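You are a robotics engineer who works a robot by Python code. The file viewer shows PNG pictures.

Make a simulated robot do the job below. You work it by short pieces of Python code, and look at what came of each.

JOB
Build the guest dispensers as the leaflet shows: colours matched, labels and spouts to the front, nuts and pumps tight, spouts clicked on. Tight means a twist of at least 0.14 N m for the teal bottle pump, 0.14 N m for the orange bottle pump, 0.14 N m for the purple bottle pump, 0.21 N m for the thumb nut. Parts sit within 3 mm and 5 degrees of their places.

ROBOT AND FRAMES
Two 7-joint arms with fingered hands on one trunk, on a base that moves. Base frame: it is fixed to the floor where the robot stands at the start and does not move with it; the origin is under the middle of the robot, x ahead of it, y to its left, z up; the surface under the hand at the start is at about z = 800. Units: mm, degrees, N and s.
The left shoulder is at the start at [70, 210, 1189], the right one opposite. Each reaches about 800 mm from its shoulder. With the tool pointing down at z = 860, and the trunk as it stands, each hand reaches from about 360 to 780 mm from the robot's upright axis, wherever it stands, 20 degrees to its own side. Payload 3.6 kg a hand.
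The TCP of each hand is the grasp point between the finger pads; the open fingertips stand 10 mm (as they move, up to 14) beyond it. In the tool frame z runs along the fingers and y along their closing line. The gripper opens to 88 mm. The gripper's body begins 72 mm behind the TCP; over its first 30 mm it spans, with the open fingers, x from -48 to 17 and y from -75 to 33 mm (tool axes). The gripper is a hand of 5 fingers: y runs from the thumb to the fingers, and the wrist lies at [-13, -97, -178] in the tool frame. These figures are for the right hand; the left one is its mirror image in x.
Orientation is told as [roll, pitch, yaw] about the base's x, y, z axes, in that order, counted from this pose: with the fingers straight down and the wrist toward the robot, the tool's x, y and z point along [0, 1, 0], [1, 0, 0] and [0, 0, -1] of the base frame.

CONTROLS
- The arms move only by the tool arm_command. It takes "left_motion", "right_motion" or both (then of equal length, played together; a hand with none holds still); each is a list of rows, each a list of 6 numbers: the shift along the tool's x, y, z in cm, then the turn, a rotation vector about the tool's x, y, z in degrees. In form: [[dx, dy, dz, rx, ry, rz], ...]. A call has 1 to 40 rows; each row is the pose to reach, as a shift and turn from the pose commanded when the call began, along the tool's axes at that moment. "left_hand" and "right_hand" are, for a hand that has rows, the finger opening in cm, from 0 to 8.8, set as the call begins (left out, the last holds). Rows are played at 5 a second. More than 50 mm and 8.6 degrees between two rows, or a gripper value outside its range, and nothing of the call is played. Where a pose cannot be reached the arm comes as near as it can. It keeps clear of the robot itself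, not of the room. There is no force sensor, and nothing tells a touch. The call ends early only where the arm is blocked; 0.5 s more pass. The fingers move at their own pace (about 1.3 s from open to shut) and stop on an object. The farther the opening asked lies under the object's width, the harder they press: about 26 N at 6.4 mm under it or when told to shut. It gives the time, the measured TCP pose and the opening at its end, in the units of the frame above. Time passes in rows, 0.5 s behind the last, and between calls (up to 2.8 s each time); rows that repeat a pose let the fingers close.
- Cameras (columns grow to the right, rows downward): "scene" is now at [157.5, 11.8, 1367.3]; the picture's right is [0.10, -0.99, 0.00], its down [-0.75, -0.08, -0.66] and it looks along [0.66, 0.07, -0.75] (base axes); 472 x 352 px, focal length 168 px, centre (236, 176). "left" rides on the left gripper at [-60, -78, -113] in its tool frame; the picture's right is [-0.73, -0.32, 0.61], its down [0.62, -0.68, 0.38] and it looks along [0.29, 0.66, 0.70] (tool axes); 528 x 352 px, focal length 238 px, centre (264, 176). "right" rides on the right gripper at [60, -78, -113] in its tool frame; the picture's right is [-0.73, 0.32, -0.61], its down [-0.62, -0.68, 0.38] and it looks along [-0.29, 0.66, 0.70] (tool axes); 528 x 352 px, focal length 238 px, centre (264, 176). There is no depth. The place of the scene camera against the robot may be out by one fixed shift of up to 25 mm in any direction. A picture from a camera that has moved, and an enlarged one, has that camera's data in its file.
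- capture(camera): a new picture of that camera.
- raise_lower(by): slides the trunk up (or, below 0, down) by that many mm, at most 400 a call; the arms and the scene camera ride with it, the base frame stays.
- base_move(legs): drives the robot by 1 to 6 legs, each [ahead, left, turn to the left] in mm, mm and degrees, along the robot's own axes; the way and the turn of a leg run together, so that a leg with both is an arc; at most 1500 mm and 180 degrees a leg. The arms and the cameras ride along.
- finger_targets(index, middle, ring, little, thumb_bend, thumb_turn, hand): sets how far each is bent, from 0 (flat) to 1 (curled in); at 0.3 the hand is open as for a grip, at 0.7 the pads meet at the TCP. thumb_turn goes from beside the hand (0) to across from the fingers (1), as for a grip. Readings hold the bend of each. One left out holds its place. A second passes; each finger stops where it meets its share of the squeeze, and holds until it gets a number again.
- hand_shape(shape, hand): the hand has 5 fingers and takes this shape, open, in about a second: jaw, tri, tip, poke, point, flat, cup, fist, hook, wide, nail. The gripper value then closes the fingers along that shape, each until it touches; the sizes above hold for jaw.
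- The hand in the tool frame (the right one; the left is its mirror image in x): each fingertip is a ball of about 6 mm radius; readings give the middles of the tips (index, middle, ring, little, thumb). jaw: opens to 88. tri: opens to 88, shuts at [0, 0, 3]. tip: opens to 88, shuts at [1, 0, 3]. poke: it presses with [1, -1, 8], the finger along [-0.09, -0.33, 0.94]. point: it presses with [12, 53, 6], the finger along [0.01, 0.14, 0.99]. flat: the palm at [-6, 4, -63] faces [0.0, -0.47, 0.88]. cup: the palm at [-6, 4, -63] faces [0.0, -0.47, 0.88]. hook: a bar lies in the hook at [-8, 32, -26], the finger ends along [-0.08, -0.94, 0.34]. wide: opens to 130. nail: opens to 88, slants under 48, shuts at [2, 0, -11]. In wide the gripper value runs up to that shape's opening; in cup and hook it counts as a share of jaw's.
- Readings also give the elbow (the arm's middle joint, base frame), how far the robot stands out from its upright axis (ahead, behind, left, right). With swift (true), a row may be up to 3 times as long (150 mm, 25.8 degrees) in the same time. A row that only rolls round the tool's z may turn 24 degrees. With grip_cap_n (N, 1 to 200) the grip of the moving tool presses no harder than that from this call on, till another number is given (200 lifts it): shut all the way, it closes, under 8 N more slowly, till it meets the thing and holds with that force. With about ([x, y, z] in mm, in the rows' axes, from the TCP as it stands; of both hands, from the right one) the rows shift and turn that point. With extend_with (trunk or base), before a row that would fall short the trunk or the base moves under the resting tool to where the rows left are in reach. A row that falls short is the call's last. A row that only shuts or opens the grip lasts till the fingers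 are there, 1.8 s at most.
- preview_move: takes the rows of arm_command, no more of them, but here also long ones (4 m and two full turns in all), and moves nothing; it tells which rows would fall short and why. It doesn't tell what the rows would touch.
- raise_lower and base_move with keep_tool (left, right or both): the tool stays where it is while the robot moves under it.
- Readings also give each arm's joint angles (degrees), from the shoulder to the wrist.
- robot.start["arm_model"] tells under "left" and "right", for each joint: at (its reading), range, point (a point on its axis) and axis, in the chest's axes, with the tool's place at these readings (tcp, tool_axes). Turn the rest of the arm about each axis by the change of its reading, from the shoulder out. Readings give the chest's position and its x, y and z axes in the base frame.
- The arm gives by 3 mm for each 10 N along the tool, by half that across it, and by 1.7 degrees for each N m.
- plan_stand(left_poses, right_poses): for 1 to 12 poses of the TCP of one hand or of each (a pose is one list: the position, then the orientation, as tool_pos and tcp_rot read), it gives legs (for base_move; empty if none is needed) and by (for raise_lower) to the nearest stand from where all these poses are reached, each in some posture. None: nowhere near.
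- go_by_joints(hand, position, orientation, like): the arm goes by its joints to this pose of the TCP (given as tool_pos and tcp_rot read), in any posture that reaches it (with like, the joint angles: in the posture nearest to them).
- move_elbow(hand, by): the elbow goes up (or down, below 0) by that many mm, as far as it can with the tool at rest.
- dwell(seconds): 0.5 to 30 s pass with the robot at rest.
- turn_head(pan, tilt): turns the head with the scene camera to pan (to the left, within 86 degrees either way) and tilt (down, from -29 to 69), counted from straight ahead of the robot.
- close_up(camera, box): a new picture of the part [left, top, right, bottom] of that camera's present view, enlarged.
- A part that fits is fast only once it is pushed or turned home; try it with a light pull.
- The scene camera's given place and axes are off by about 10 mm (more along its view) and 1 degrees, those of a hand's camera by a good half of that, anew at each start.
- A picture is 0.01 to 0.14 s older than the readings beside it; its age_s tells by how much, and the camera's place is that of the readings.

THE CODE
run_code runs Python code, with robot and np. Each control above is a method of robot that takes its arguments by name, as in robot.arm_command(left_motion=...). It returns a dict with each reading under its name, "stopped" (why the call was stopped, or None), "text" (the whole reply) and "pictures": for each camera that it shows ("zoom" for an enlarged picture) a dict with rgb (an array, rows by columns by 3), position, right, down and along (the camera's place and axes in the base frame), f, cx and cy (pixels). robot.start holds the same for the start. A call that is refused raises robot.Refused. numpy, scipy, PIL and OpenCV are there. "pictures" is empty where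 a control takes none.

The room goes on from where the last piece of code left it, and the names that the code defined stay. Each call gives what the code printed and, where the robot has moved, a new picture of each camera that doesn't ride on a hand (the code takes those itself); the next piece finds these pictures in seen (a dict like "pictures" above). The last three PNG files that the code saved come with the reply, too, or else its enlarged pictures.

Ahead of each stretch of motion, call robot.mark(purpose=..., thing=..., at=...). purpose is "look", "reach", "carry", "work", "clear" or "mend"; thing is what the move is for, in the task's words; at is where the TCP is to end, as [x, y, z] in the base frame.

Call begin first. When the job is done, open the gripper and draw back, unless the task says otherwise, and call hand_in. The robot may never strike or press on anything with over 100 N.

Request:
begin()

```text
The code runs in /workdir/runs/start0.
time: 0.0
left_tool_pos: [475.1, 310.5, 1112.1]
left_tcp_rot: [-0.1, 0.0, 0.0]
left_gripper_width: 87.4
left_shape: jaw
left_bend: [0.3, 0.3, 0.3, 0.3, 0.3, 0.97]
left_fingertips: [[-4.7, 49.8, 1.8], [8.8, 50.6, 2.8], [22.4, 49.8, 0.1], [36.4, 48.4, -16.3], [-0.4, -51.1, 0.9]]
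left_joint angles: [-11.0, 121.2, 15.4, 121.8, 89.7, -48.5, 49.3]
left_elbow: [129.3, 470.7, 1343.3]
right_tool_pos: [539.3, -65.3, 1072.5]
right_tcp_rot: [0.1, 0.1, 0.1]
right_gripper_width: 87.5
right_shape: jaw
right_bend: [0.3, 0.3, 0.3, 0.3, 0.3, 0.97]
right_fingertips: [[4.9, 49.2, 1.4], [-8.9, 50.5, 1.9], [-23.2, 50.0, 0.6], [-36.1, 47.8, -16.2], [0.6, -50.1, 1.3]]
right_joint angles: [122.4, 28.4, -117.4, 108.7, -104.7, 63.6, -95.3]
right_elbow: [315.3, -335.1, 1324.6]
trunk travel left (down, up): [-725.0, 215.0]
robot x, y, heading: [4.5, 0.1, 0.3]
stands out: [603.0, 267.0, 549.0, 403.0]
chest position: [2.6, 1.3, 1189.1]
chest axes: [[1.0, 0.0, -0.0025], [0.0, 1.0, -0.0008], [0.0025, 0.0008, 1.0]]
head pan, tilt: [5.9, 48.7]
at 0 s; pictures: scene
```

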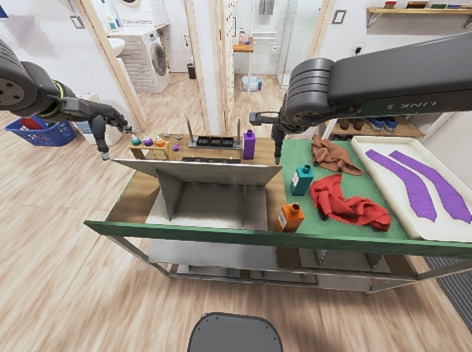

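```python
from PIL import Image
import json
print(robot.start.keys())
print(robot.start['arm_model'])
r=robot.close_up(camera='scene',box=[100,100,320,250]); 
Image.fromarray(r['pictures']['zoom']['rgb']).save('a.png')
print({k:v for k,v in r['pictures']['zoom'].items() if k!='rgb'}, r['pictures']['zoom']['rgb'].shape)
for c in ['left','right']:
    r=robot.capture(camera=c); Image.fromarray(r['pictures'][c]['rgb']).resize((1056,704),Image.LANCZOS).save(c+'.png')
    print({k:v for k,v in r['pictures'][c].items() if k!='rgb'})
```

```text
dict_keys(['stopped', 'text', 'time', 'left_tool_pos', 'left_tcp_rot', 'left_gripper_width', 'left_shape', 'left_bend', 'left_fingertips', 'left_joint angles', 'left_elbow', 'right_tool_pos', 'right_tcp_rot', 'right_gripper_width', 'right_shape', 'right_bend', 'right_fingertips', 'right_joint angles', 'right_elbow', 'trunk travel left (down, up)', 'robot x, y, heading', 'stands out', 'chest position', 'chest axes', 'head pan, tilt', 'pictures', 'arm_model'])
{'left': {'at': [-11.01, 121.16, 15.42, 121.79, 89.74, -48.5, 49.27], 'range': [[-66.0, 170.0], [-23.0, 147.0], [-147.0, 147.0], [2.0, 144.0], [-164.0, 164.0], [-81.0, 81.0], [-172.0, 172.0]], 'point': [[67.0, 141.4, 0.4], [67.0, 209.3, 0.5], [76.0, 288.0, 47.3], [125.7, 467.6, 157.8], [216.9, 433.8, 149.4], [373.3, 321.4, 103.3], [406.6, 321.4, 59.5]], 'axis': [[0.0, -1.0, -0.0008], [0.9821, 0.0002, -0.1885], [-0.0975, -0.8553, -0.5089], [0.1057, 0.4996, -0.8598], [-0.7898, 0.5676, 0.2327], [-0.6037, -0.6522, -0.4585], [-0.6045, -0.0004, 0.7966]], 'slides': [False, False, False, False, False, False, False], 'tcp': [470.8, 308.9, -74.2], 'tool_axes': [[0.0001, 1.0, 0.0006], [1.0, -0.0001, 0.0034], [0.0034, 0.0006, -1.0]]}, 'right': {'at': [122.37, 28.43, -117.43, 108.67, -104.66, 63.6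, -95.27], 'range': [[-66.0, 170.0], [-23.0, 147.0], [-147.0, 147.0], [2.0, 144.0], [-164.0, 164.0], [-81.0, 81.0], [-172.0, 172.0]], 'point': [[67.0, -143.4, 0.2], [67.0, -211.3, 0.1], [135.3, -255.1, 43.6], [312.1, -334.7, 140.3], [369.4, -257.5, 123.6], [435.6, -80.8, 63.5], [468.9, -80.8, 19.7]], 'axis': [[0.0, -1.0, -0.0008], [0.5374, 0.0007, -0.8433], [0.7416, -0.4764, 0.4722], [-0.2921, 0.4044, 0.8667], [0.3347, 0.8921, -0.3035], [-0.7928, 0.0925, -0.6024], [0.6051, 0.0006, -0.7962]], 'slides': [False, False, False, False, False, False, False], 'tcp': [533.2, -68.1, -113.9], 'tool_axes': [[0.0002, 1.0, 0.0008], [1.0, -0.0002, 0.0041], [0.0041, 0.0008, -1.0]]}}
{'position': array([ 157.5,   11.8, 1367.3]), 'right': array([ 1.024e-01, -9.947e-01,  6.000e-04]), 'down': array([-0.7486, -0.0774, -0.6585]), 'along': array([ 0.6551,  0.067 , -0.7526]), 'f': 359.4, 'cx': 291.8, 'cy': 178.1, 'age_s': 0.054} (352, 472, 3)
{'position': array([ 398.4,  251.9, 1225. ]), 'right': array([-0.3235, -0.7267, -0.606 ]), 'down': array([-0.6818,  0.6232, -0.3833]), 'along': array([ 0.6561,  0.2891, -0.6971]), 'f': 238.1, 'cx': 264.0, 'cy': 176.0, 'age_s': 0.028}
{'position': array([ 462.2,   -5.7, 1185.3]), 'right': array([ 0.3233, -0.725 ,  0.6081]), 'down': array([-0.6815, -0.6242, -0.3819]), 'along': array([ 0.6565, -0.291 , -0.6959]), 'f': 238.1, 'cx': 264.0, 'cy': 176.0, 'age_s': 0.038}
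at 0 s; pictures: a.png, left.png, right.png
```

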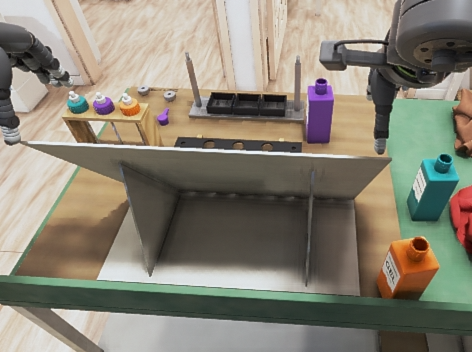

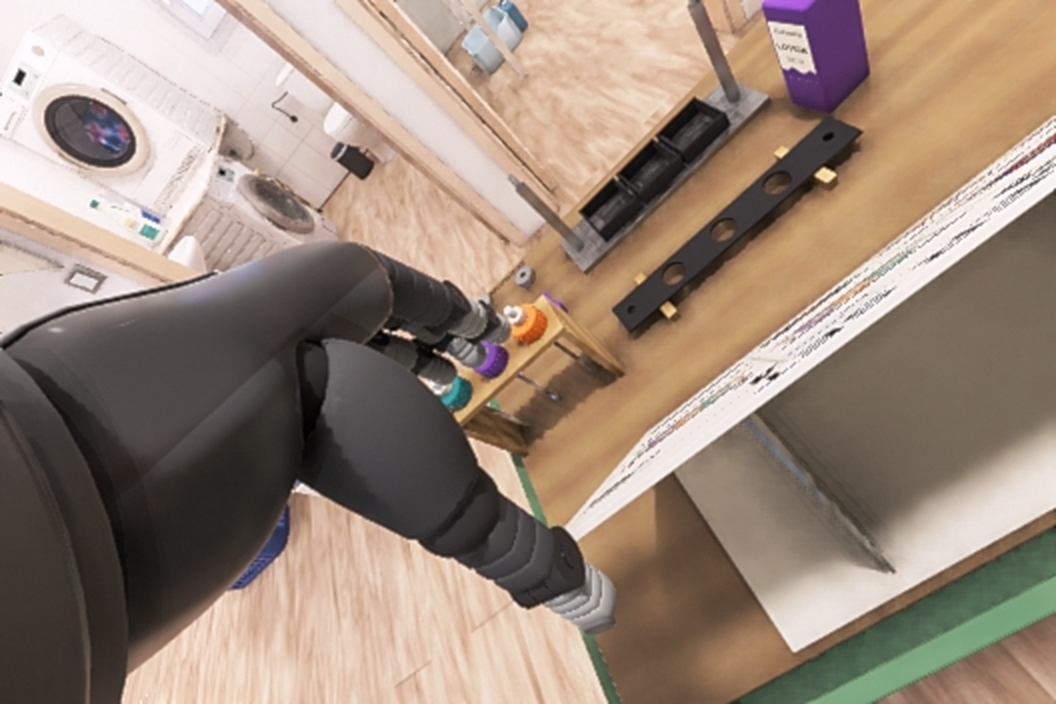

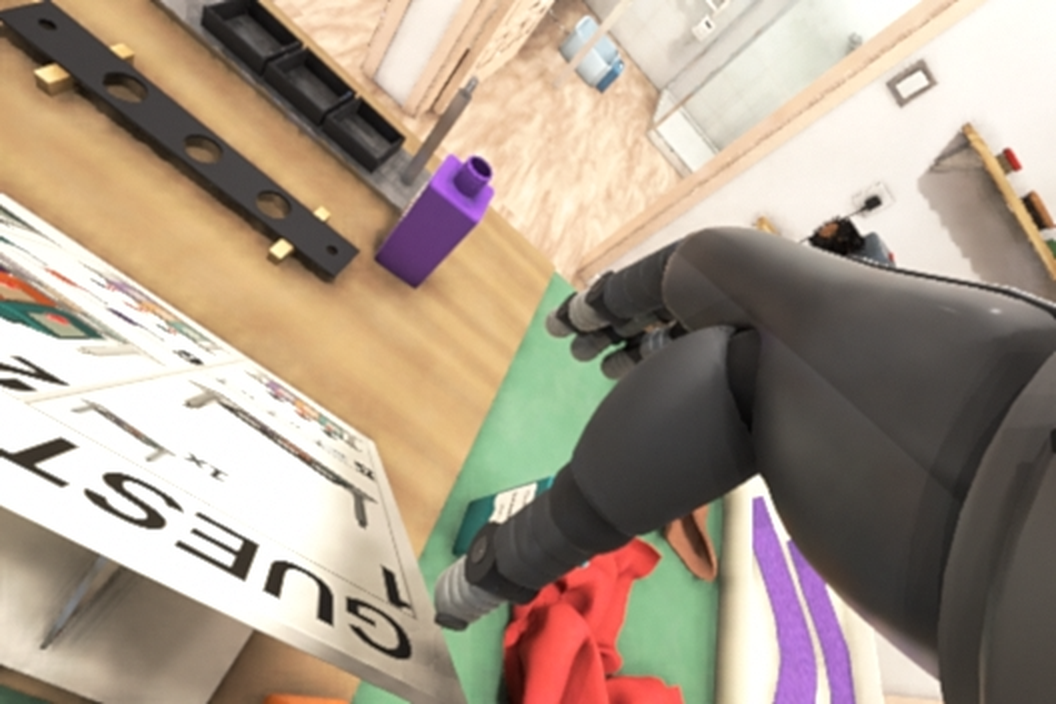

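```python
def save(p,name,scale=2):
    im=Image.fromarray(p['rgb']); im=im.resize((int(im.width*scale),int(im.height*scale)),Image.LANCZOS); im.save(name)
def zoom(cam,box,name=None,scale=2):
    r=robot.close_up(camera=cam,box=list(box)); p=r['pictures']['zoom']
    if name: save(p,name,scale)
    return p
def cap(cam,name=None,scale=2):
    r=robot.capture(camera=cam); p=r['pictures'][cam]
    if name: save(p,name,scale)
    return p
def ray(p,u,v):
    d=np.array(p['along'])+(u-p['cx'])/p['f']*np.array(p['right'])+(v-p['cy'])/p['f']*np.array(p['down'])
    return np.array(p['position'],float), d/np.linalg.norm(d)
def onz(p,u,v,z):
    o,d=ray(p,u,v); return o+d*(z-o[2])/d[2]
def proj(p,X):
    q=np.array(X,float)-p['position']
    return np.array([p['cx']+p['f']*(q@p['right'])/(q@p['along']), p['cy']+p['f']*(q@p['down'])/(q@p['along'])])
def tri(*obs):
    A=np.zeros((3,3));b=np.zeros(3)
    rs=[ray(*o) for o in obs]
    for o,d in rs:
        M=np.eye(3)-np.outer(d,d);A+=M;b+=M@o
    X=np.linalg.solve(A,b)
    return X,[round(float(np.linalg.norm(np.cross(X-o,d))),1) for o,d in rs]
np.set_printoptions(precision=1,suppress=True)
S0=cap('scene','s.png',3)
L0=cap('left');R0=cap('right')
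z1=zoom('scene',[120,115,200,175],'z1.png')
z2=zoom('scene',[180,112,265,175],'z2.png')
```

```text
at 0 s; pictures: s.png, z1.png, z2.png
```

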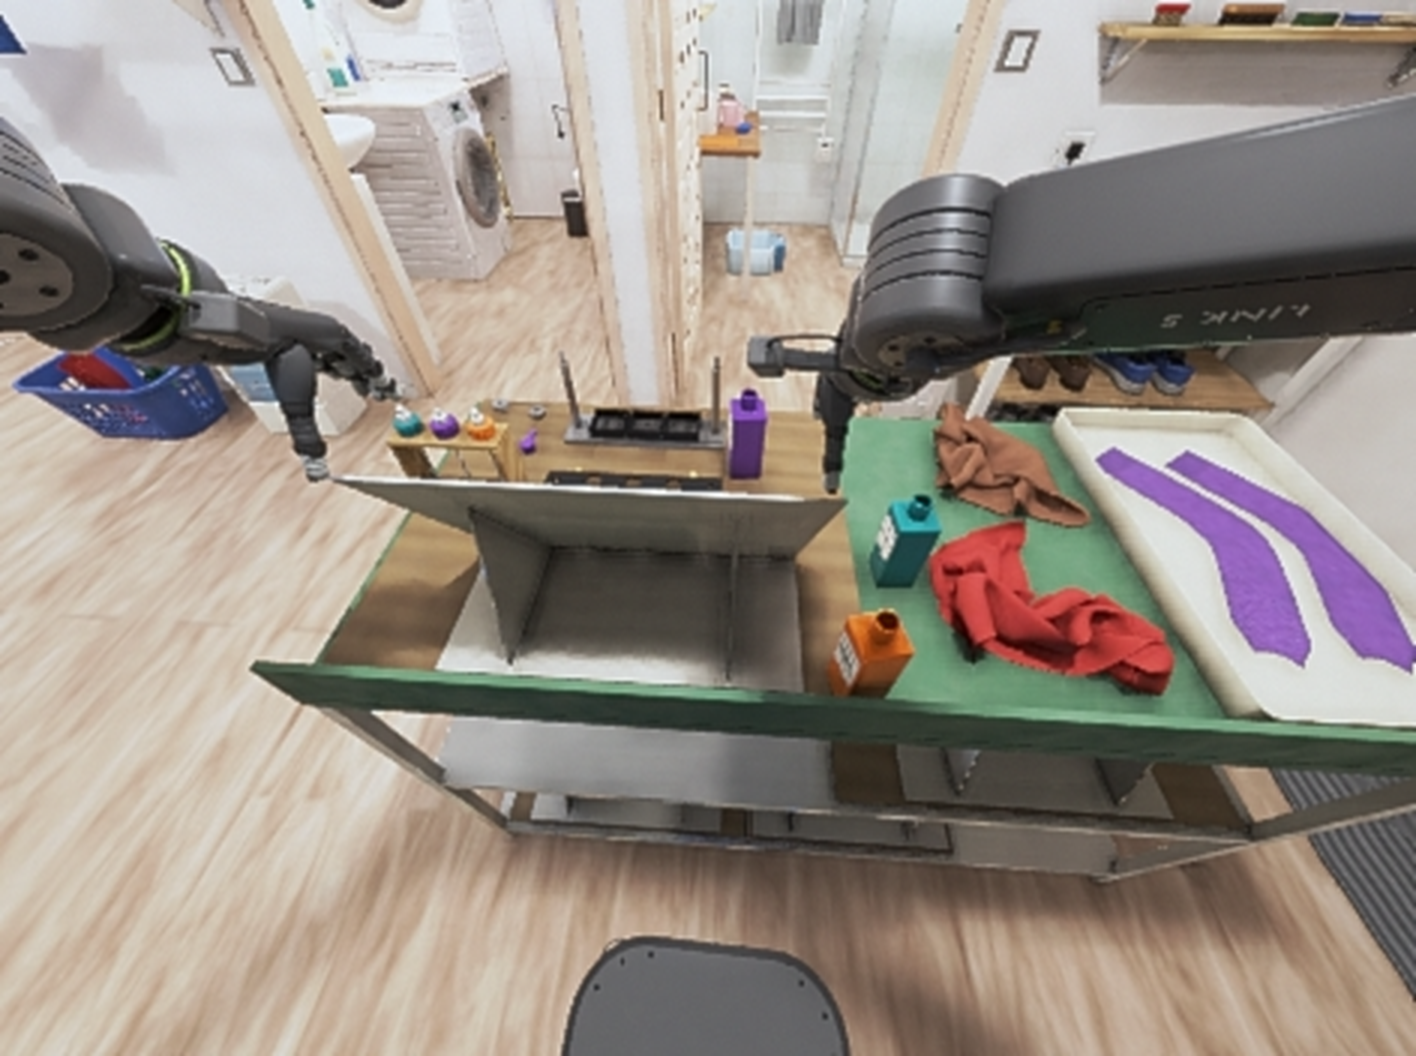

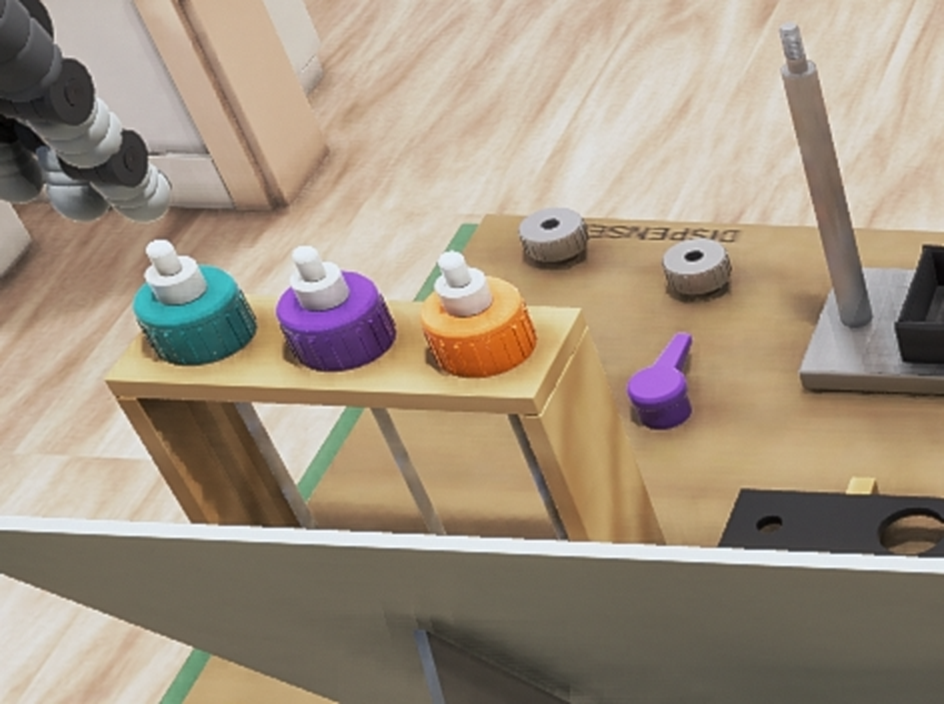

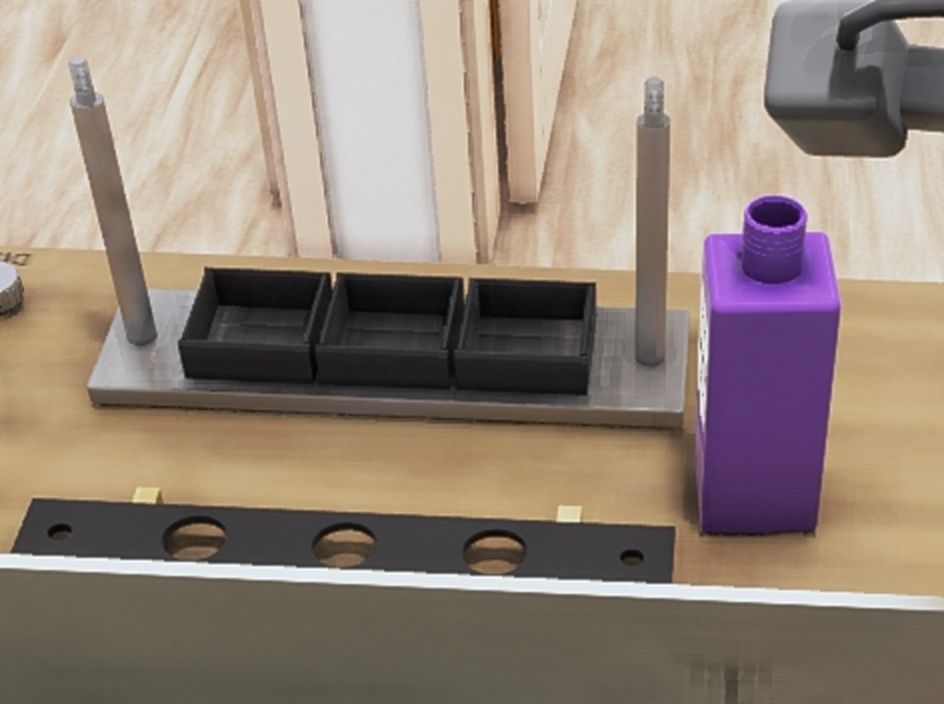

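```python
# triangulate strap holes : left cam (2x coords), right cam, z2
for nm,a,b,c in [('holeL',(631,311),(48,25),(60,531)),('holeR',(828,136),(331,250),(631,558)),('mid',(722,231),(202,149),(345,546))]:
    print(nm,tri((L0,a[0]/2,a[1]/2),(R0,b[0]/2,b[1]/2),(z2,c[0]/2,c[1]/2)))
def s3(u,v,z): return onz(S0,u/3,v/3,z)
for nm,u,v,z in [('cart near-left top',315,665,800),('far left',480,402,800),('far mid',850,419,800),('far right',1240,415,800),
 ('leg NL floor',510,835,0),('leg NR floor',1105,880,0),('wall post',650,402,0),('door jamb L',430,398,0),('basket',150,440,0),('basket r',225,420,0),('box',320,435,0),('box2',365,420,0),('shoe rack',990,420,0),('shoe rack',1270,410,0),('base front',700,938,250),('mat',1280,775,0)]:
    print(nm,s3(u,v,z))
zoom('scene',[0,40,160,160],'z1.png')
zoom('scene',[300,60,472,190],'z2.png')
zoom('scene',[120,220,400,340],'z3.png')
```

```text
holeL (array([729.8, 300.8, 816.7]), [8.7, 12.0, 17.2])
holeR (array([731. ,  57.6, 824.8]), [5.1, 8.9, 13.6])
mid (array([731. , 178.8, 819. ]), [6.1, 10.2, 14.7])
cart near-left top [383.1 512.9 800. ]
far left [926.1 530.8 800. ]
far mid [ 945.2 -171.8  800. ]
far right [1032.9 -898.2  800. ]
leg NL floor [343.8 499.1   0. ]
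leg NR floor [ 395.9 -859.3    0. ]
wall post [2091.3  480.1    0. ]
door jamb L [2016.6 1507.6    0. ]
basket [1598.8 2551.8    0. ]
basket r [1761.6 2336.1    0. ]
box [1705.4 1851.7    0. ]
box2 [1825.8 1717.     0. ]
shoe rack [ 2113.  -1050.7     0. ]
shoe rack [ 2321.7 -2339.9     0. ]
base front [194.5  28.9 250. ]
mat [  670.7 -1390.7     0. ]
at 0 s; pictures: z1.png, z2.png, z3.png
```

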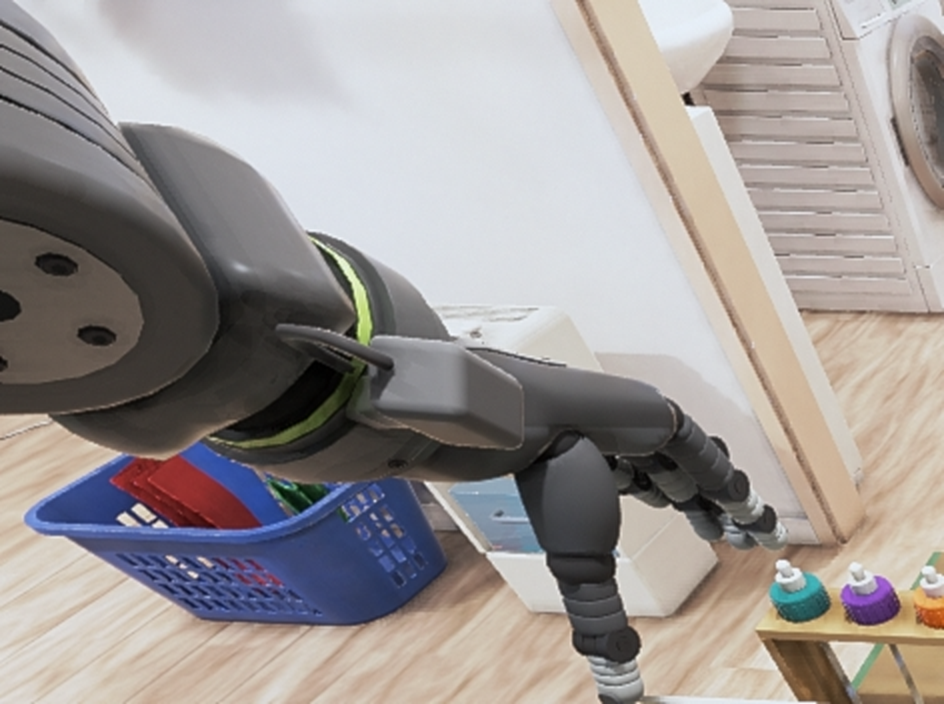

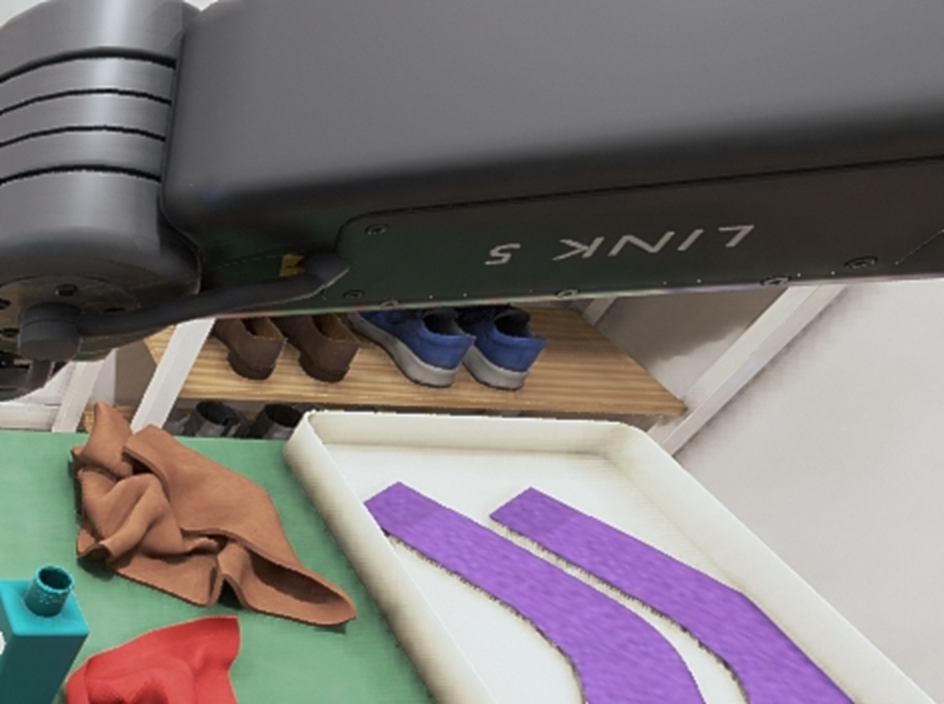

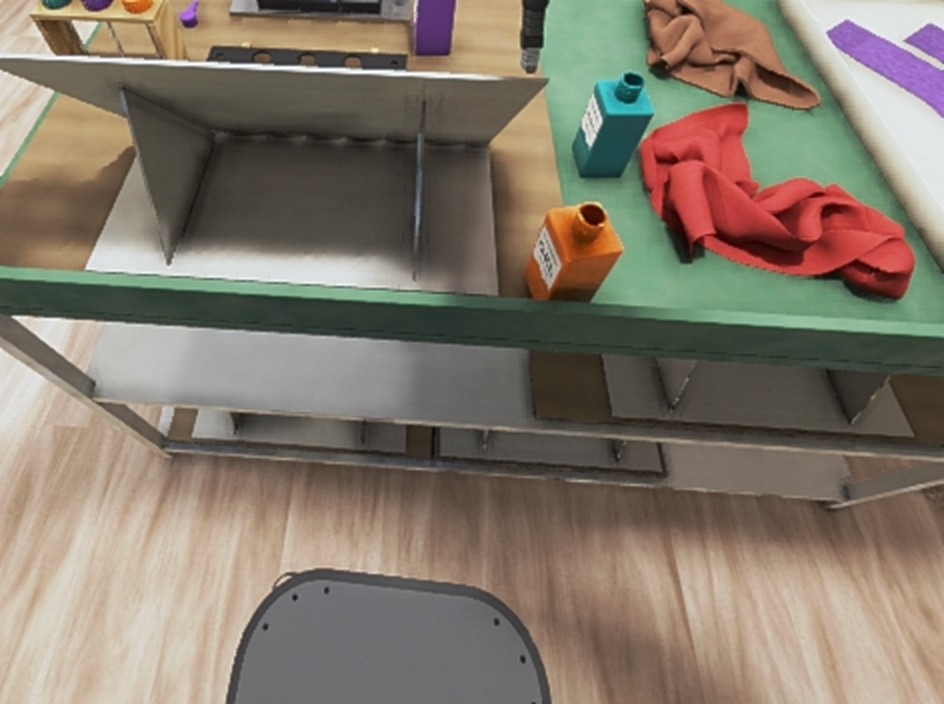

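```python
print(tri((S0,333/3,478/3),(L0,540/2,552/2)))
for z in [950,1000,1030,1060]:
    print(z,s3(333,478,z),s3(845,497,z), onz(R0,470/2,720/2,z), onz(R0,0,520/2,z),onz(R0,310/2,680/2,z),onz(L0,1056/2,190/2,z),onz(L0,700/2,460/2,z))
print(s3(548,548,800),s3(797,563,800))
zoom('right',[0,90,300,352],'z1.png')
zoom('left',[230,110,360,220],'z2.png')
print(robot.start['text'])
```

```text
(array([ 455.4,  361.3, 1063.3]), [14.6, 14.6])
950 [553.9 507.7 950. ] [ 585.  -105.1  950. ] [ 482.2 -157.   950. ] [471.2  40.1 950. ] [469.6 -79.7 950. ] [515.9  90.1 950. ] [503.9 298.  950. ]
1000 [ 506.4  448.3 1000. ] [ 533.8  -91.1 1000. ] [ 477.9 -124.9 1000. ] [ 469.3   30.3 1000. ] [ 468.1  -64.  1000. ] [ 494.6  119.5 1000. ] [ 484.7  289.6 1000. ]
1030 [ 477.9  412.6 1030. ] [ 503.   -82.7 1030. ] [ 475.4 -105.6 1030. ] [ 468.1   24.5 1030. ] [ 467.1  -54.5 1030. ] [ 481.7  137.2 1030. ] [ 473.2  284.6 1030. ]
1060 [ 449.4  377.  1060. ] [ 472.3  -74.3 1060. ] [ 472.8  -86.3 1060. ] [ 467.    18.7 1060. ] [ 466.2  -45.1 1060. ] [ 468.9  154.8 1060. ] [ 461.7  279.5 1060. ]
[589.1 289.  800. ] [598.8 -69.6 800. ]
time: 0.0
left_tool_pos: [475.1, 310.5, 1112.1]
left_tcp_rot: [-0.1, 0.0, 0.0]
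left_gripper_width: 87.4
left_shape: jaw
left_bend: [0.3, 0.3, 0.3, 0.3, 0.3, 0.97]
left_fingertips: [[-4.7, 49.8, 1.8], [8.8, 50.6, 2.8], [22.4, 49.8, 0.1], [36.4, 48.4, -16.3], [-0.4, -51.1, 0.9]]
left_joint angles: [-11.0, 121.2, 15.4, 121.8, 89.7, -48.5, 49.3]
left_elbow: [129.3, 470.7, 1343.3]
right_tool_pos: [539.3, -65.3, 1072.5]
right_tcp_rot: [0.1, 0.1, 0.1]
right_gripper_width: 87.5
right_shape: jaw
right_bend: [0.3, 0.3, 0.3, 0.3, 0.3, 0.97]
right_fingertips: [[4.9, 49.2, 1.4], [-8.9, 50.5, 1.9], [-23.2, 50.0, 0.6], [-36.1, 47.8, -16.2], [0.6, -50.1, 1.3]]
right_joint angles: [122.4, 28.4, -117.4, 108.7, -104.7, 63.6, -95.3]
right_elbow: [315.3, -335.1, 1324.6]
trunk travel left (down, up): [-725.0, 215.0]
robot x, y, heading: [4.5, 0.1, 0.3]
stands out: [603.0, 267.0, 549.0, 403.0]
chest position: [2.6, 1.3, 1189.1]
chest axes: [[1.0, 0.0, -0.0025], [0.0, 1.0, -0.0008], [0.0025, 0.0008, 1.0]]
head pan, tilt: [5.9, 48.7]
at 0 s; pictures: z1.png, z2.png
```

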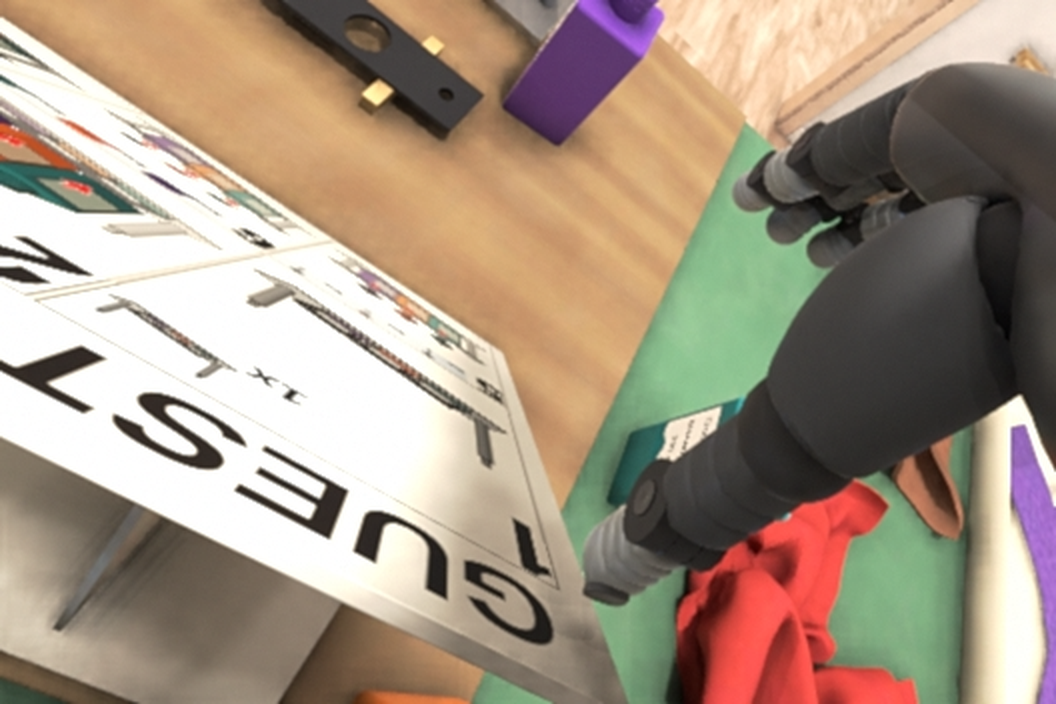

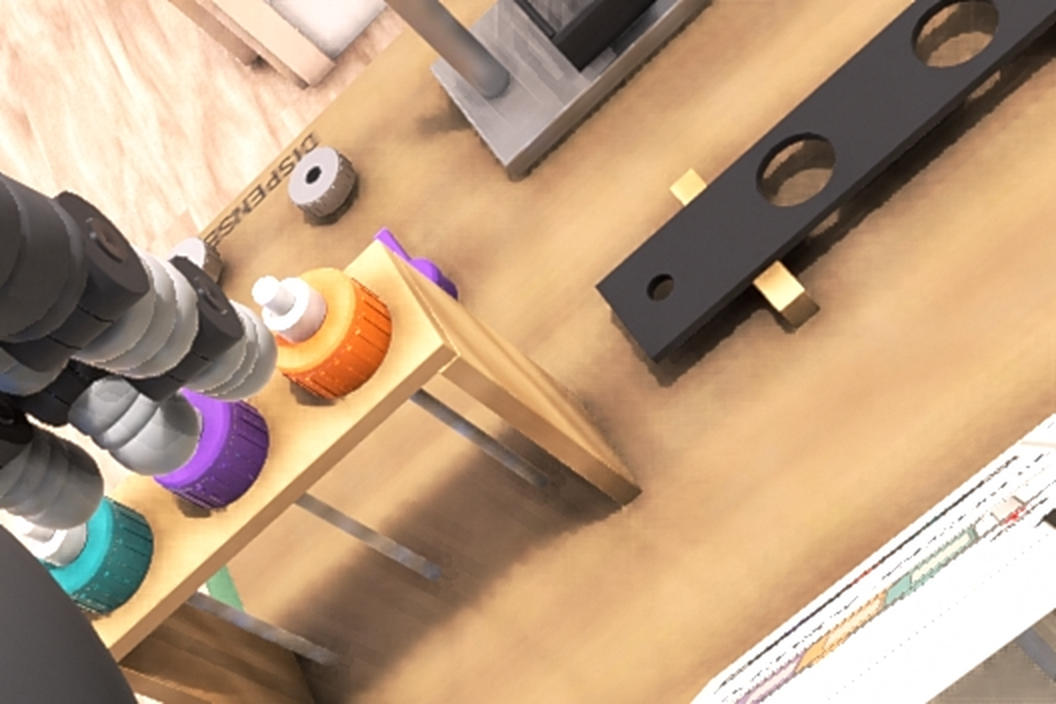

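```python
robot.mark(purpose='look',thing='way round the cart to the leaflet',at=[539,-65,1172])
r=robot.raise_lower(by=100)
r=robot.turn_head(pan=70,tilt=42)
print(r['text'])
S1=cap('scene','s.png',3)
```

```text
time: 3.6
left_tool_pos: [477.1, 311.4, 1211.2]
left_tcp_rot: [-0.1, 0.1, 0.0]
left_gripper_width: 87.4
left_shape: jaw
left_bend: [0.3, 0.3, 0.3, 0.3, 0.3, 0.97]
left_fingertips: [[-4.7, 49.8, 1.8], [8.8, 50.6, 2.8], [22.4, 49.8, 0.1], [36.4, 48.4, -16.3], [-0.4, -51.1, 0.9]]
left_joint angles: [-10.9, 121.1, 15.8, 121.6, 90.3, -48.9, 48.9]
left_elbow: [129.8, 467.9, 1443.8]
right_tool_pos: [538.9, -65.8, 1171.8]
right_tcp_rot: [0.0, 0.1, 0.1]
right_gripper_width: 87.5
right_shape: jaw
right_bend: [0.3, 0.3, 0.3, 0.3, 0.3, 0.97]
right_fingertips: [[4.9, 49.2, 1.4], [-8.9, 50.5, 1.9], [-23.2, 50.0, 0.6], [-36.1, 47.8, -16.2], [0.6, -50.1, 1.3]]
right_joint angles: [122.4, 28.5, -117.0, 108.5, -104.3, 64.0, -95.7]
right_elbow: [314.6, -334.0, 1425.2]
trunk travel left (down, up): [-825.0, 115.0]
robot x, y, heading: [4.5, 0.1, 0.3]
stands out: [603.0, 267.0, 549.0, 403.0]
chest position: [3.4, 0.8, 1285.6]
chest axes: [[1.0, 0.0, -0.0025], [0.0, 1.0, -0.0009], [0.0025, 0.0009, 1.0]]
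head pan, tilt: [70.0, 42.0]
at 4 s; pictures: scene, s.png
```

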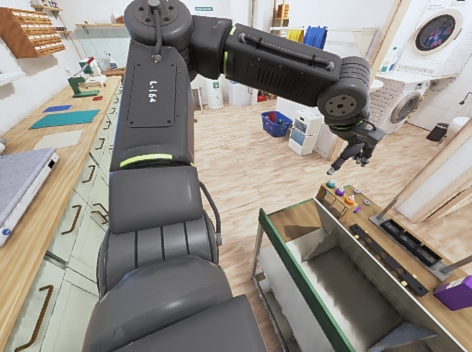

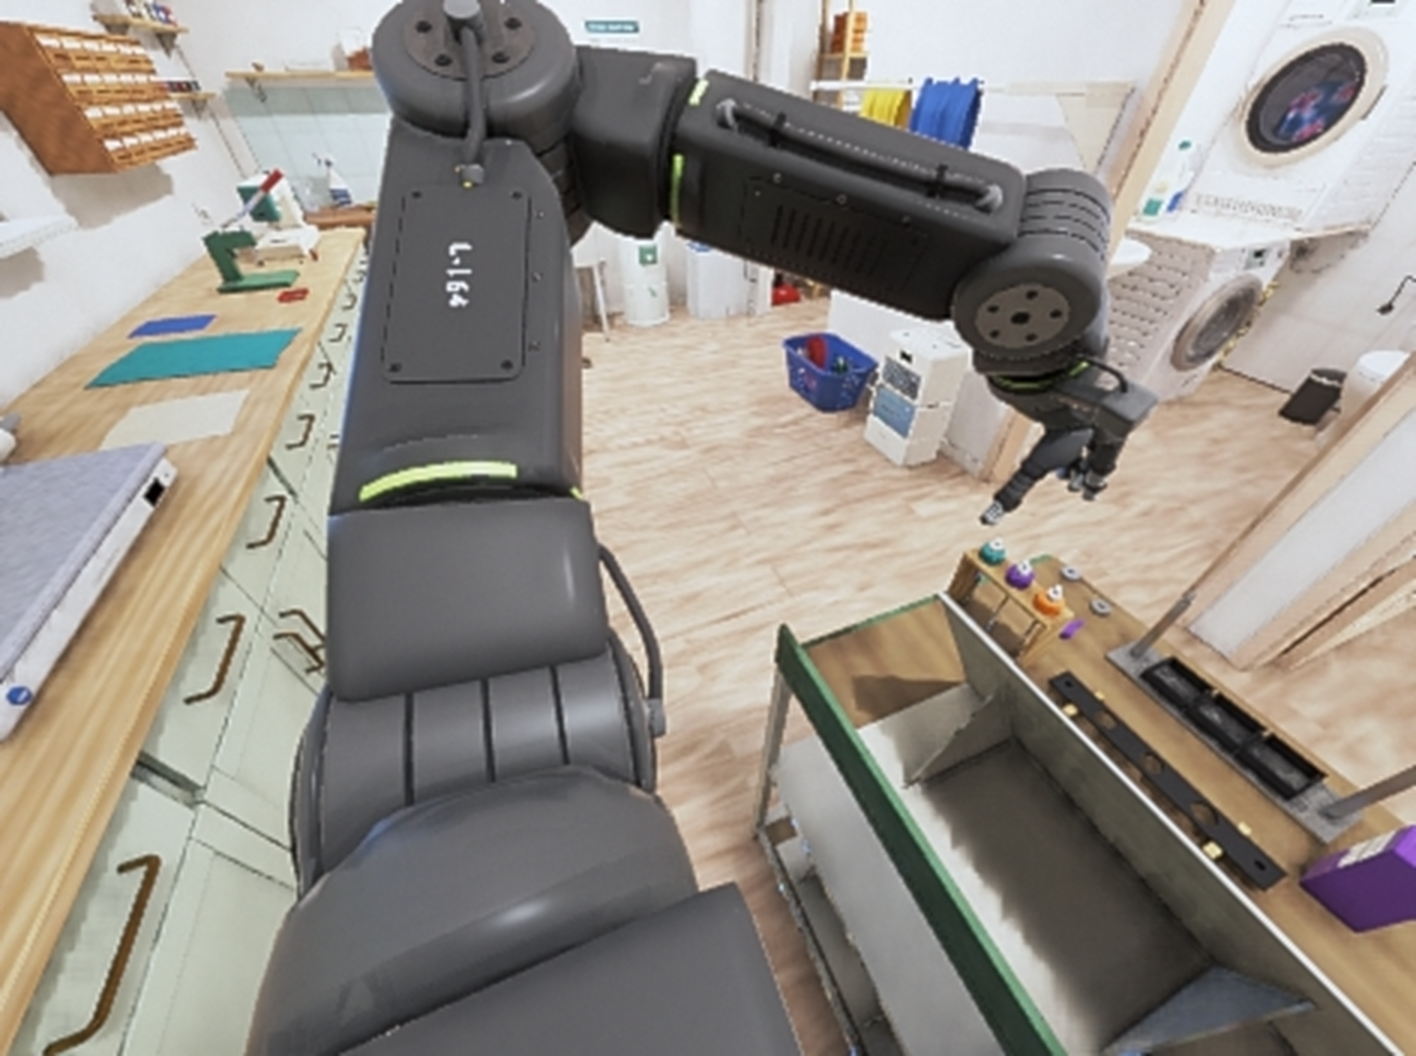

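```python
print({k:v for k,v in S1.items() if k!='rgb'})
def s3(u,v,z,p=None): return onz(p or S1,u/3,v/3,z)
for z in (850,900): print(z,s3(365,235,z),s3(280,440,z),s3(130,770,z),s3(0,1040,z))
for nm,u,v,z in [('leg NL',758,838,0),('cart corner',800,645,800),('far corner',1042,556,800),('box',905,465,0),('box',866,440,0),('jamb',995,485,0),('post',1240,668,0),('post',1185,630,0),('basket',830,412,0),('toe',330,680,100)]:
    print(nm,s3(u,v,z))
```

```text
{'position': array([  92.5,  107.8, 1477.5]), 'right': array([ 0.9, -0.3, -0. ]), 'down': array([-0.2, -0.6, -0.7]), 'along': array([ 0.3,  0.7, -0.7]), 'f': 167.5, 'cx': 236.0, 'cy': 176.0, 'age_s': 0.047}
850 [-581.6 3551.7  850. ] [-498.2 1387.9  850. ] [-482.3  590.   850. ] [-483.4  345.1  850. ]
900 [-527.9 3277.3  900. ] [-451.1 1285.9  900. ] [-436.5  551.6  900. ] [-437.5  326.2  900. ]
leg NL [359.2 468.1   0. ]
cart corner [390.3 500.  800. ]
far corner [913.5 521.1 800. ]
box [1753.  1749.1    0. ]
box [1699.  2019.5    0. ]
jamb [2058.  1458.6    0. ]
post [2080.3  376.5    0. ]
post [2063.1  547.6    0. ]
basket [1671.4 2354.4    0. ]
toe [-715.5 1286.7  100. ]
at 4 s; pictures: none, as the robot has not moved
```

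```python
robot.mark(purpose='reach',thing='front of the cart with the leaflet and parts',at=[800,220,1172])
robot.turn_head(pan=0,tilt=45)
r=robot.base_move(legs=[[0,520,0],[0,1052,-90]])
print(r['text'])
S2=cap('scene','s.png',3)
```

```text
time: 14.3
left_tool_pos: [995.6, 717.0, 1211.7]
left_tcp_rot: [-0.1, 0.1, -89.3]
left_gripper_width: 87.4
left_shape: jaw
left_bend: [0.3, 0.3, 0.3, 0.3, 0.3, 0.97]
left_fingertips: [[-4.7, 49.8, 1.8], [8.8, 50.6, 2.8], [22.4, 49.8, 0.1], [36.4, 48.4, -16.3], [-0.4, -51.1, 0.9]]
left_joint angles: [-10.9, 121.2, 15.8, 121.7, 90.3, -48.9, 49.0]
left_elbow: [1148.2, 1064.7, 1443.9]
right_tool_pos: [620.1, 651.5, 1172.6]
right_tcp_rot: [0.0, 0.1, -89.3]
right_gripper_width: 87.5
right_shape: jaw
right_bend: [0.3, 0.3, 0.3, 0.3, 0.3, 0.97]
right_fingertips: [[4.9, 49.2, 1.4], [-8.9, 50.5, 1.9], [-23.2, 50.0, 0.6], [-36.1, 47.8, -16.2], [0.6, -50.1, 1.3]]
right_joint angles: [122.4, 28.6, -117.0, 108.6, -104.3, 64.0, -95.7]
right_elbow: [350.3, 871.9, 1424.9]
trunk travel left (down, up): [-822.0, 118.0]
robot x, y, heading: [680.4, 1189.8, -89.5]
stands out: [603.0, 267.0, 549.0, 403.0]
chest position: [681.6, 1186.1, 1286.8]
chest axes: [[0.0112, -0.9999, -0.0023], [0.9999, 0.0112, -0.0013], [0.0014, -0.0023, 1.0]]
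head pan, tilt: [0.0, 45.0]
cut short: leg 2
at 14 s; pictures: scene, s.png
```

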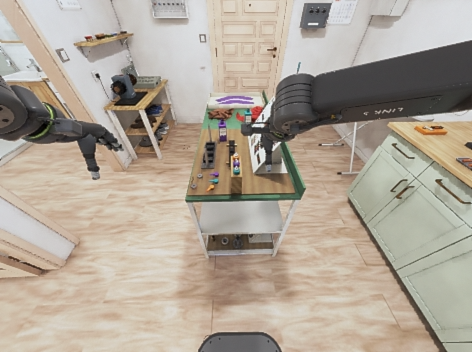

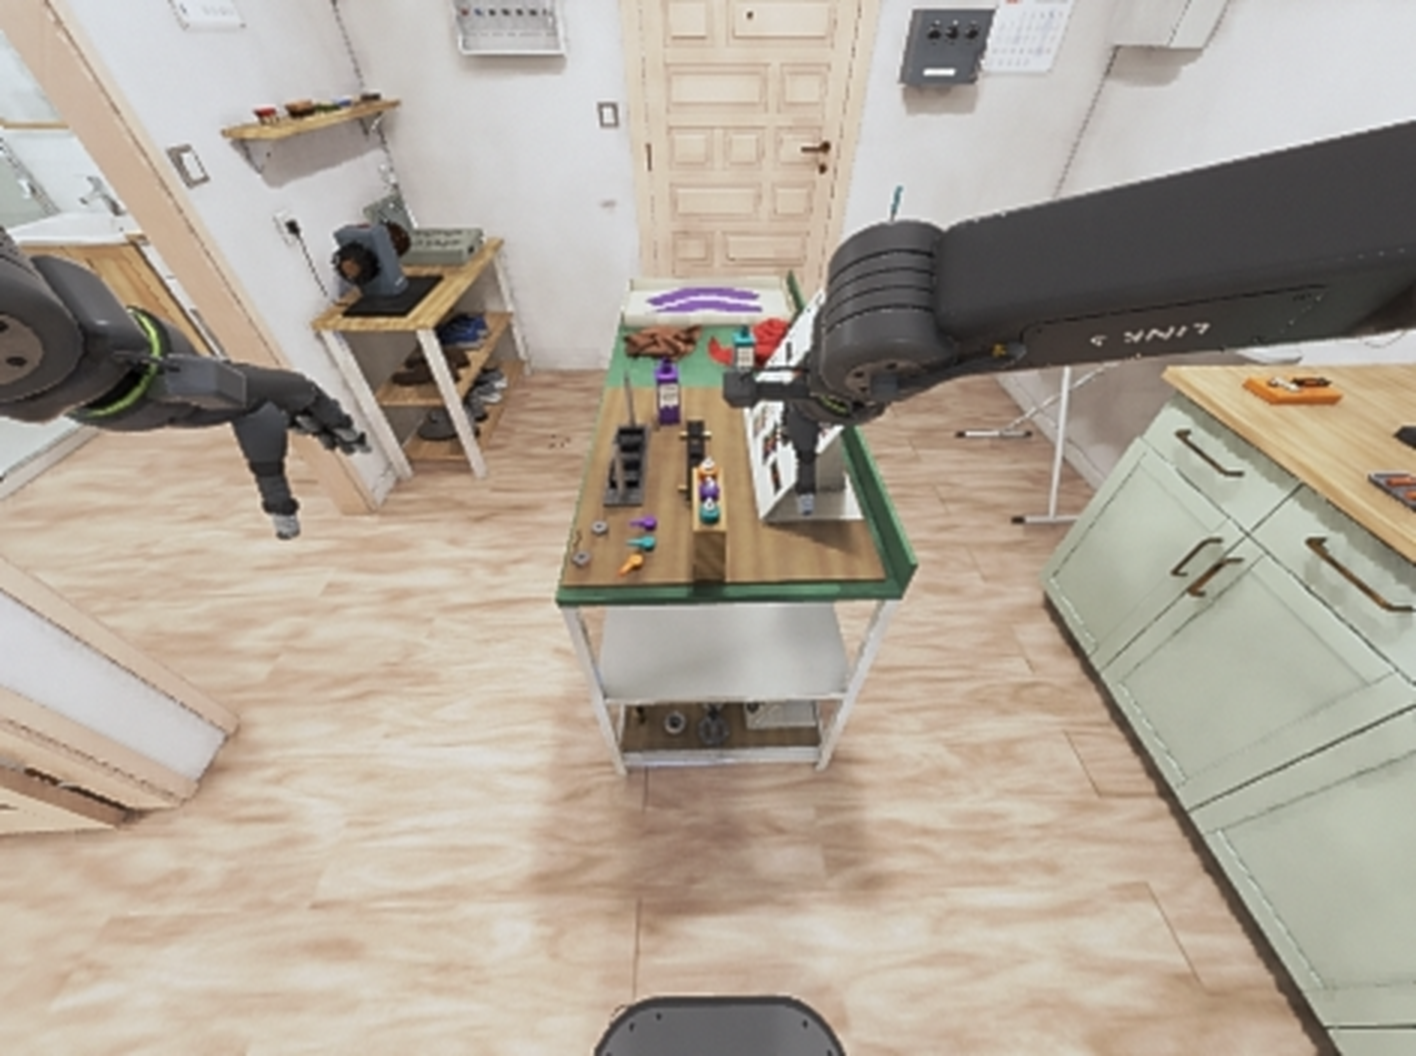

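```python
print(r['stopped'], r.keys())
E1=zoom('scene',[180,135,260,195],'z1.png')
E2=zoom('scene',[195,100,275,160],'z2.png')
E3=zoom('scene',[185,190,305,270],'z3.png')
print(onz(S2,557/3,595/3,800),onz(S2,238/3,725/3,0),onz(S2,185/3,800/3,0),onz(S2,375/3,512/3,0),onz(S2,485/3,478/3,0),onz(S2,622/3,772/3,0))
```

```text
None dict_keys(['stopped', 'text', 'time', 'left_tool_pos', 'left_tcp_rot', 'left_gripper_width', 'left_shape', 'left_bend', 'left_fingertips', 'left_joint angles', 'left_elbow', 'right_tool_pos', 'right_tcp_rot', 'right_gripper_width', 'right_shape', 'right_bend', 'right_fingertips', 'right_joint angles', 'right_elbow', 'trunk travel left (down, up)', 'robot x, y, heading', 'stands out', 'chest position', 'chest axes', 'head pan, tilt', 'cut short', 'pictures'])
[939.9 517.9 800. ] [2084.4  403.4    0. ] [2089.4  607.7    0. ] [2119.3 -518.5    0. ] [1724.3 -750.8    0. ] [926.9 522.6  -0. ]
at 14 s; pictures: z1.png, z2.png, z3.png
```

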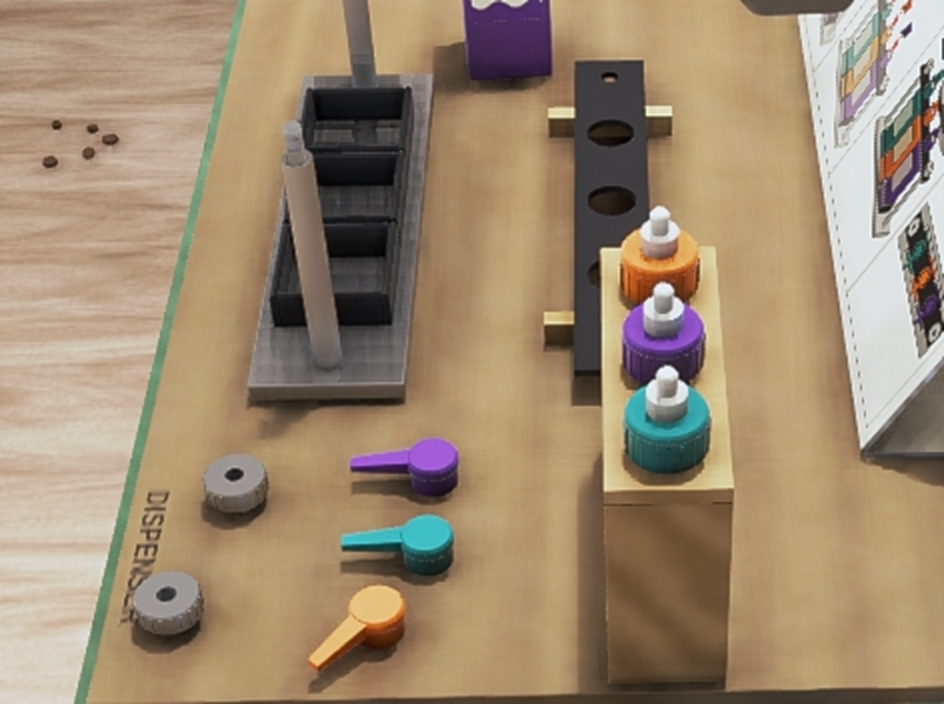

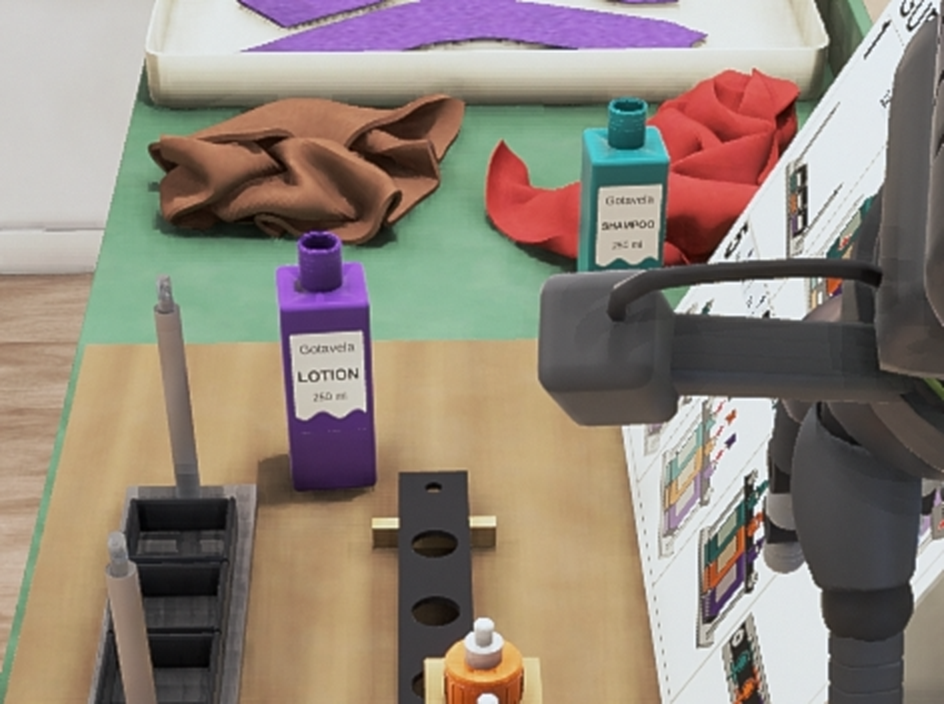

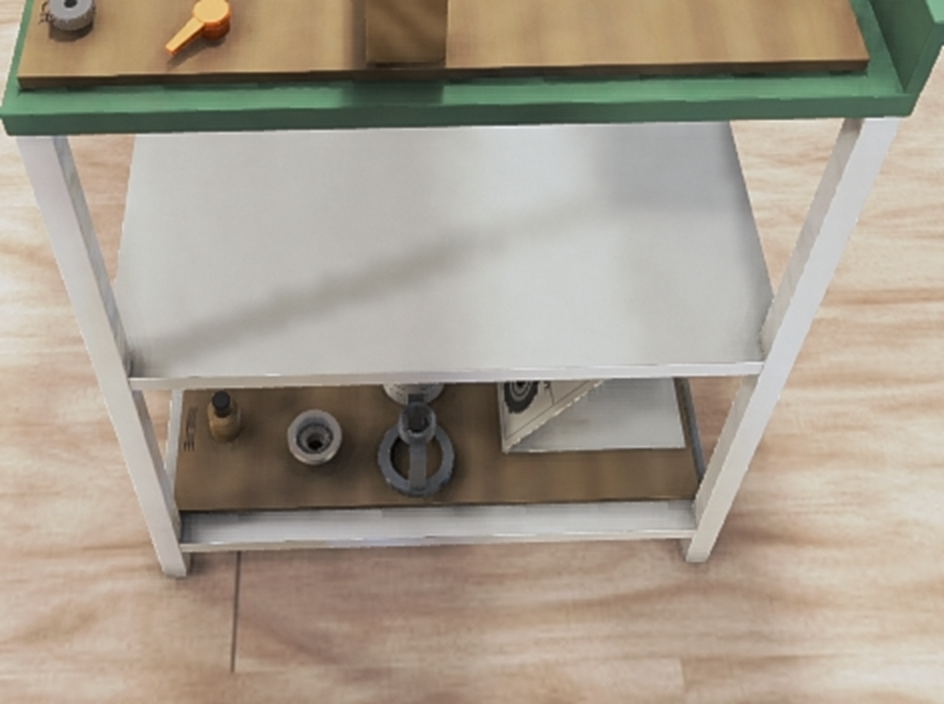

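```python
E4=zoom('scene',[190,160,230,195])
E5=zoom('scene',[195,135,225,175])
r=robot.base_move(legs=[[0,1052,-90.5],[55,400,0]])
print(r['text'])
S3=cap('scene','s.png',3)
```

```text
time: 23.1
left_tool_pos: [791.1, -178.3, 1211.1]
left_tcp_rot: [-0.2, 0.0, 178.1]
left_gripper_width: 87.4
left_shape: jaw
left_bend: [0.3, 0.3, 0.3, 0.3, 0.3, 0.97]
left_fingertips: [[-4.7, 49.8, 1.8], [8.8, 50.6, 2.8], [22.4, 49.8, 0.1], [36.4, 48.4, -16.3], [-0.4, -51.1, 0.9]]
left_joint angles: [-10.9, 121.1, 15.8, 121.6, 90.3, -48.9, 48.9]
left_elbow: [1133.2, -348.6, 1443.8]
right_tool_pos: [740.4, 200.3, 1172.2]
right_tcp_rot: [-0.2, 0.1, 178.2]
right_gripper_width: 87.5
right_shape: jaw
right_bend: [0.3, 0.3, 0.3, 0.3, 0.3, 0.97]
right_fingertips: [[4.9, 49.2, 1.4], [-8.9, 50.5, 1.9], [-23.2, 50.0, 0.6], [-36.1, 47.8, -16.2], [0.6, -50.1, 1.3]]
right_joint angles: [122.4, 28.5, -117.0, 108.5, -104.3, 64.0, -95.7]
right_elbow: [973.9, 461.6, 1425.3]
trunk travel left (down, up): [-822.0, 118.0]
robot x, y, heading: [1281.7, 120.7, 178.3]
stands out: [603.0, 267.0, 550.0, 402.0]
chest position: [1273.9, 116.3, 1286.4]
chest axes: [[-0.9995, 0.0307, -0.0025], [-0.0307, -0.9995, -0.0016], [-0.0026, -0.0015, 1.0]]
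head pan, tilt: [0.0, 45.0]
cut short: leg 1
at 23 s; pictures: scene, s.png
```

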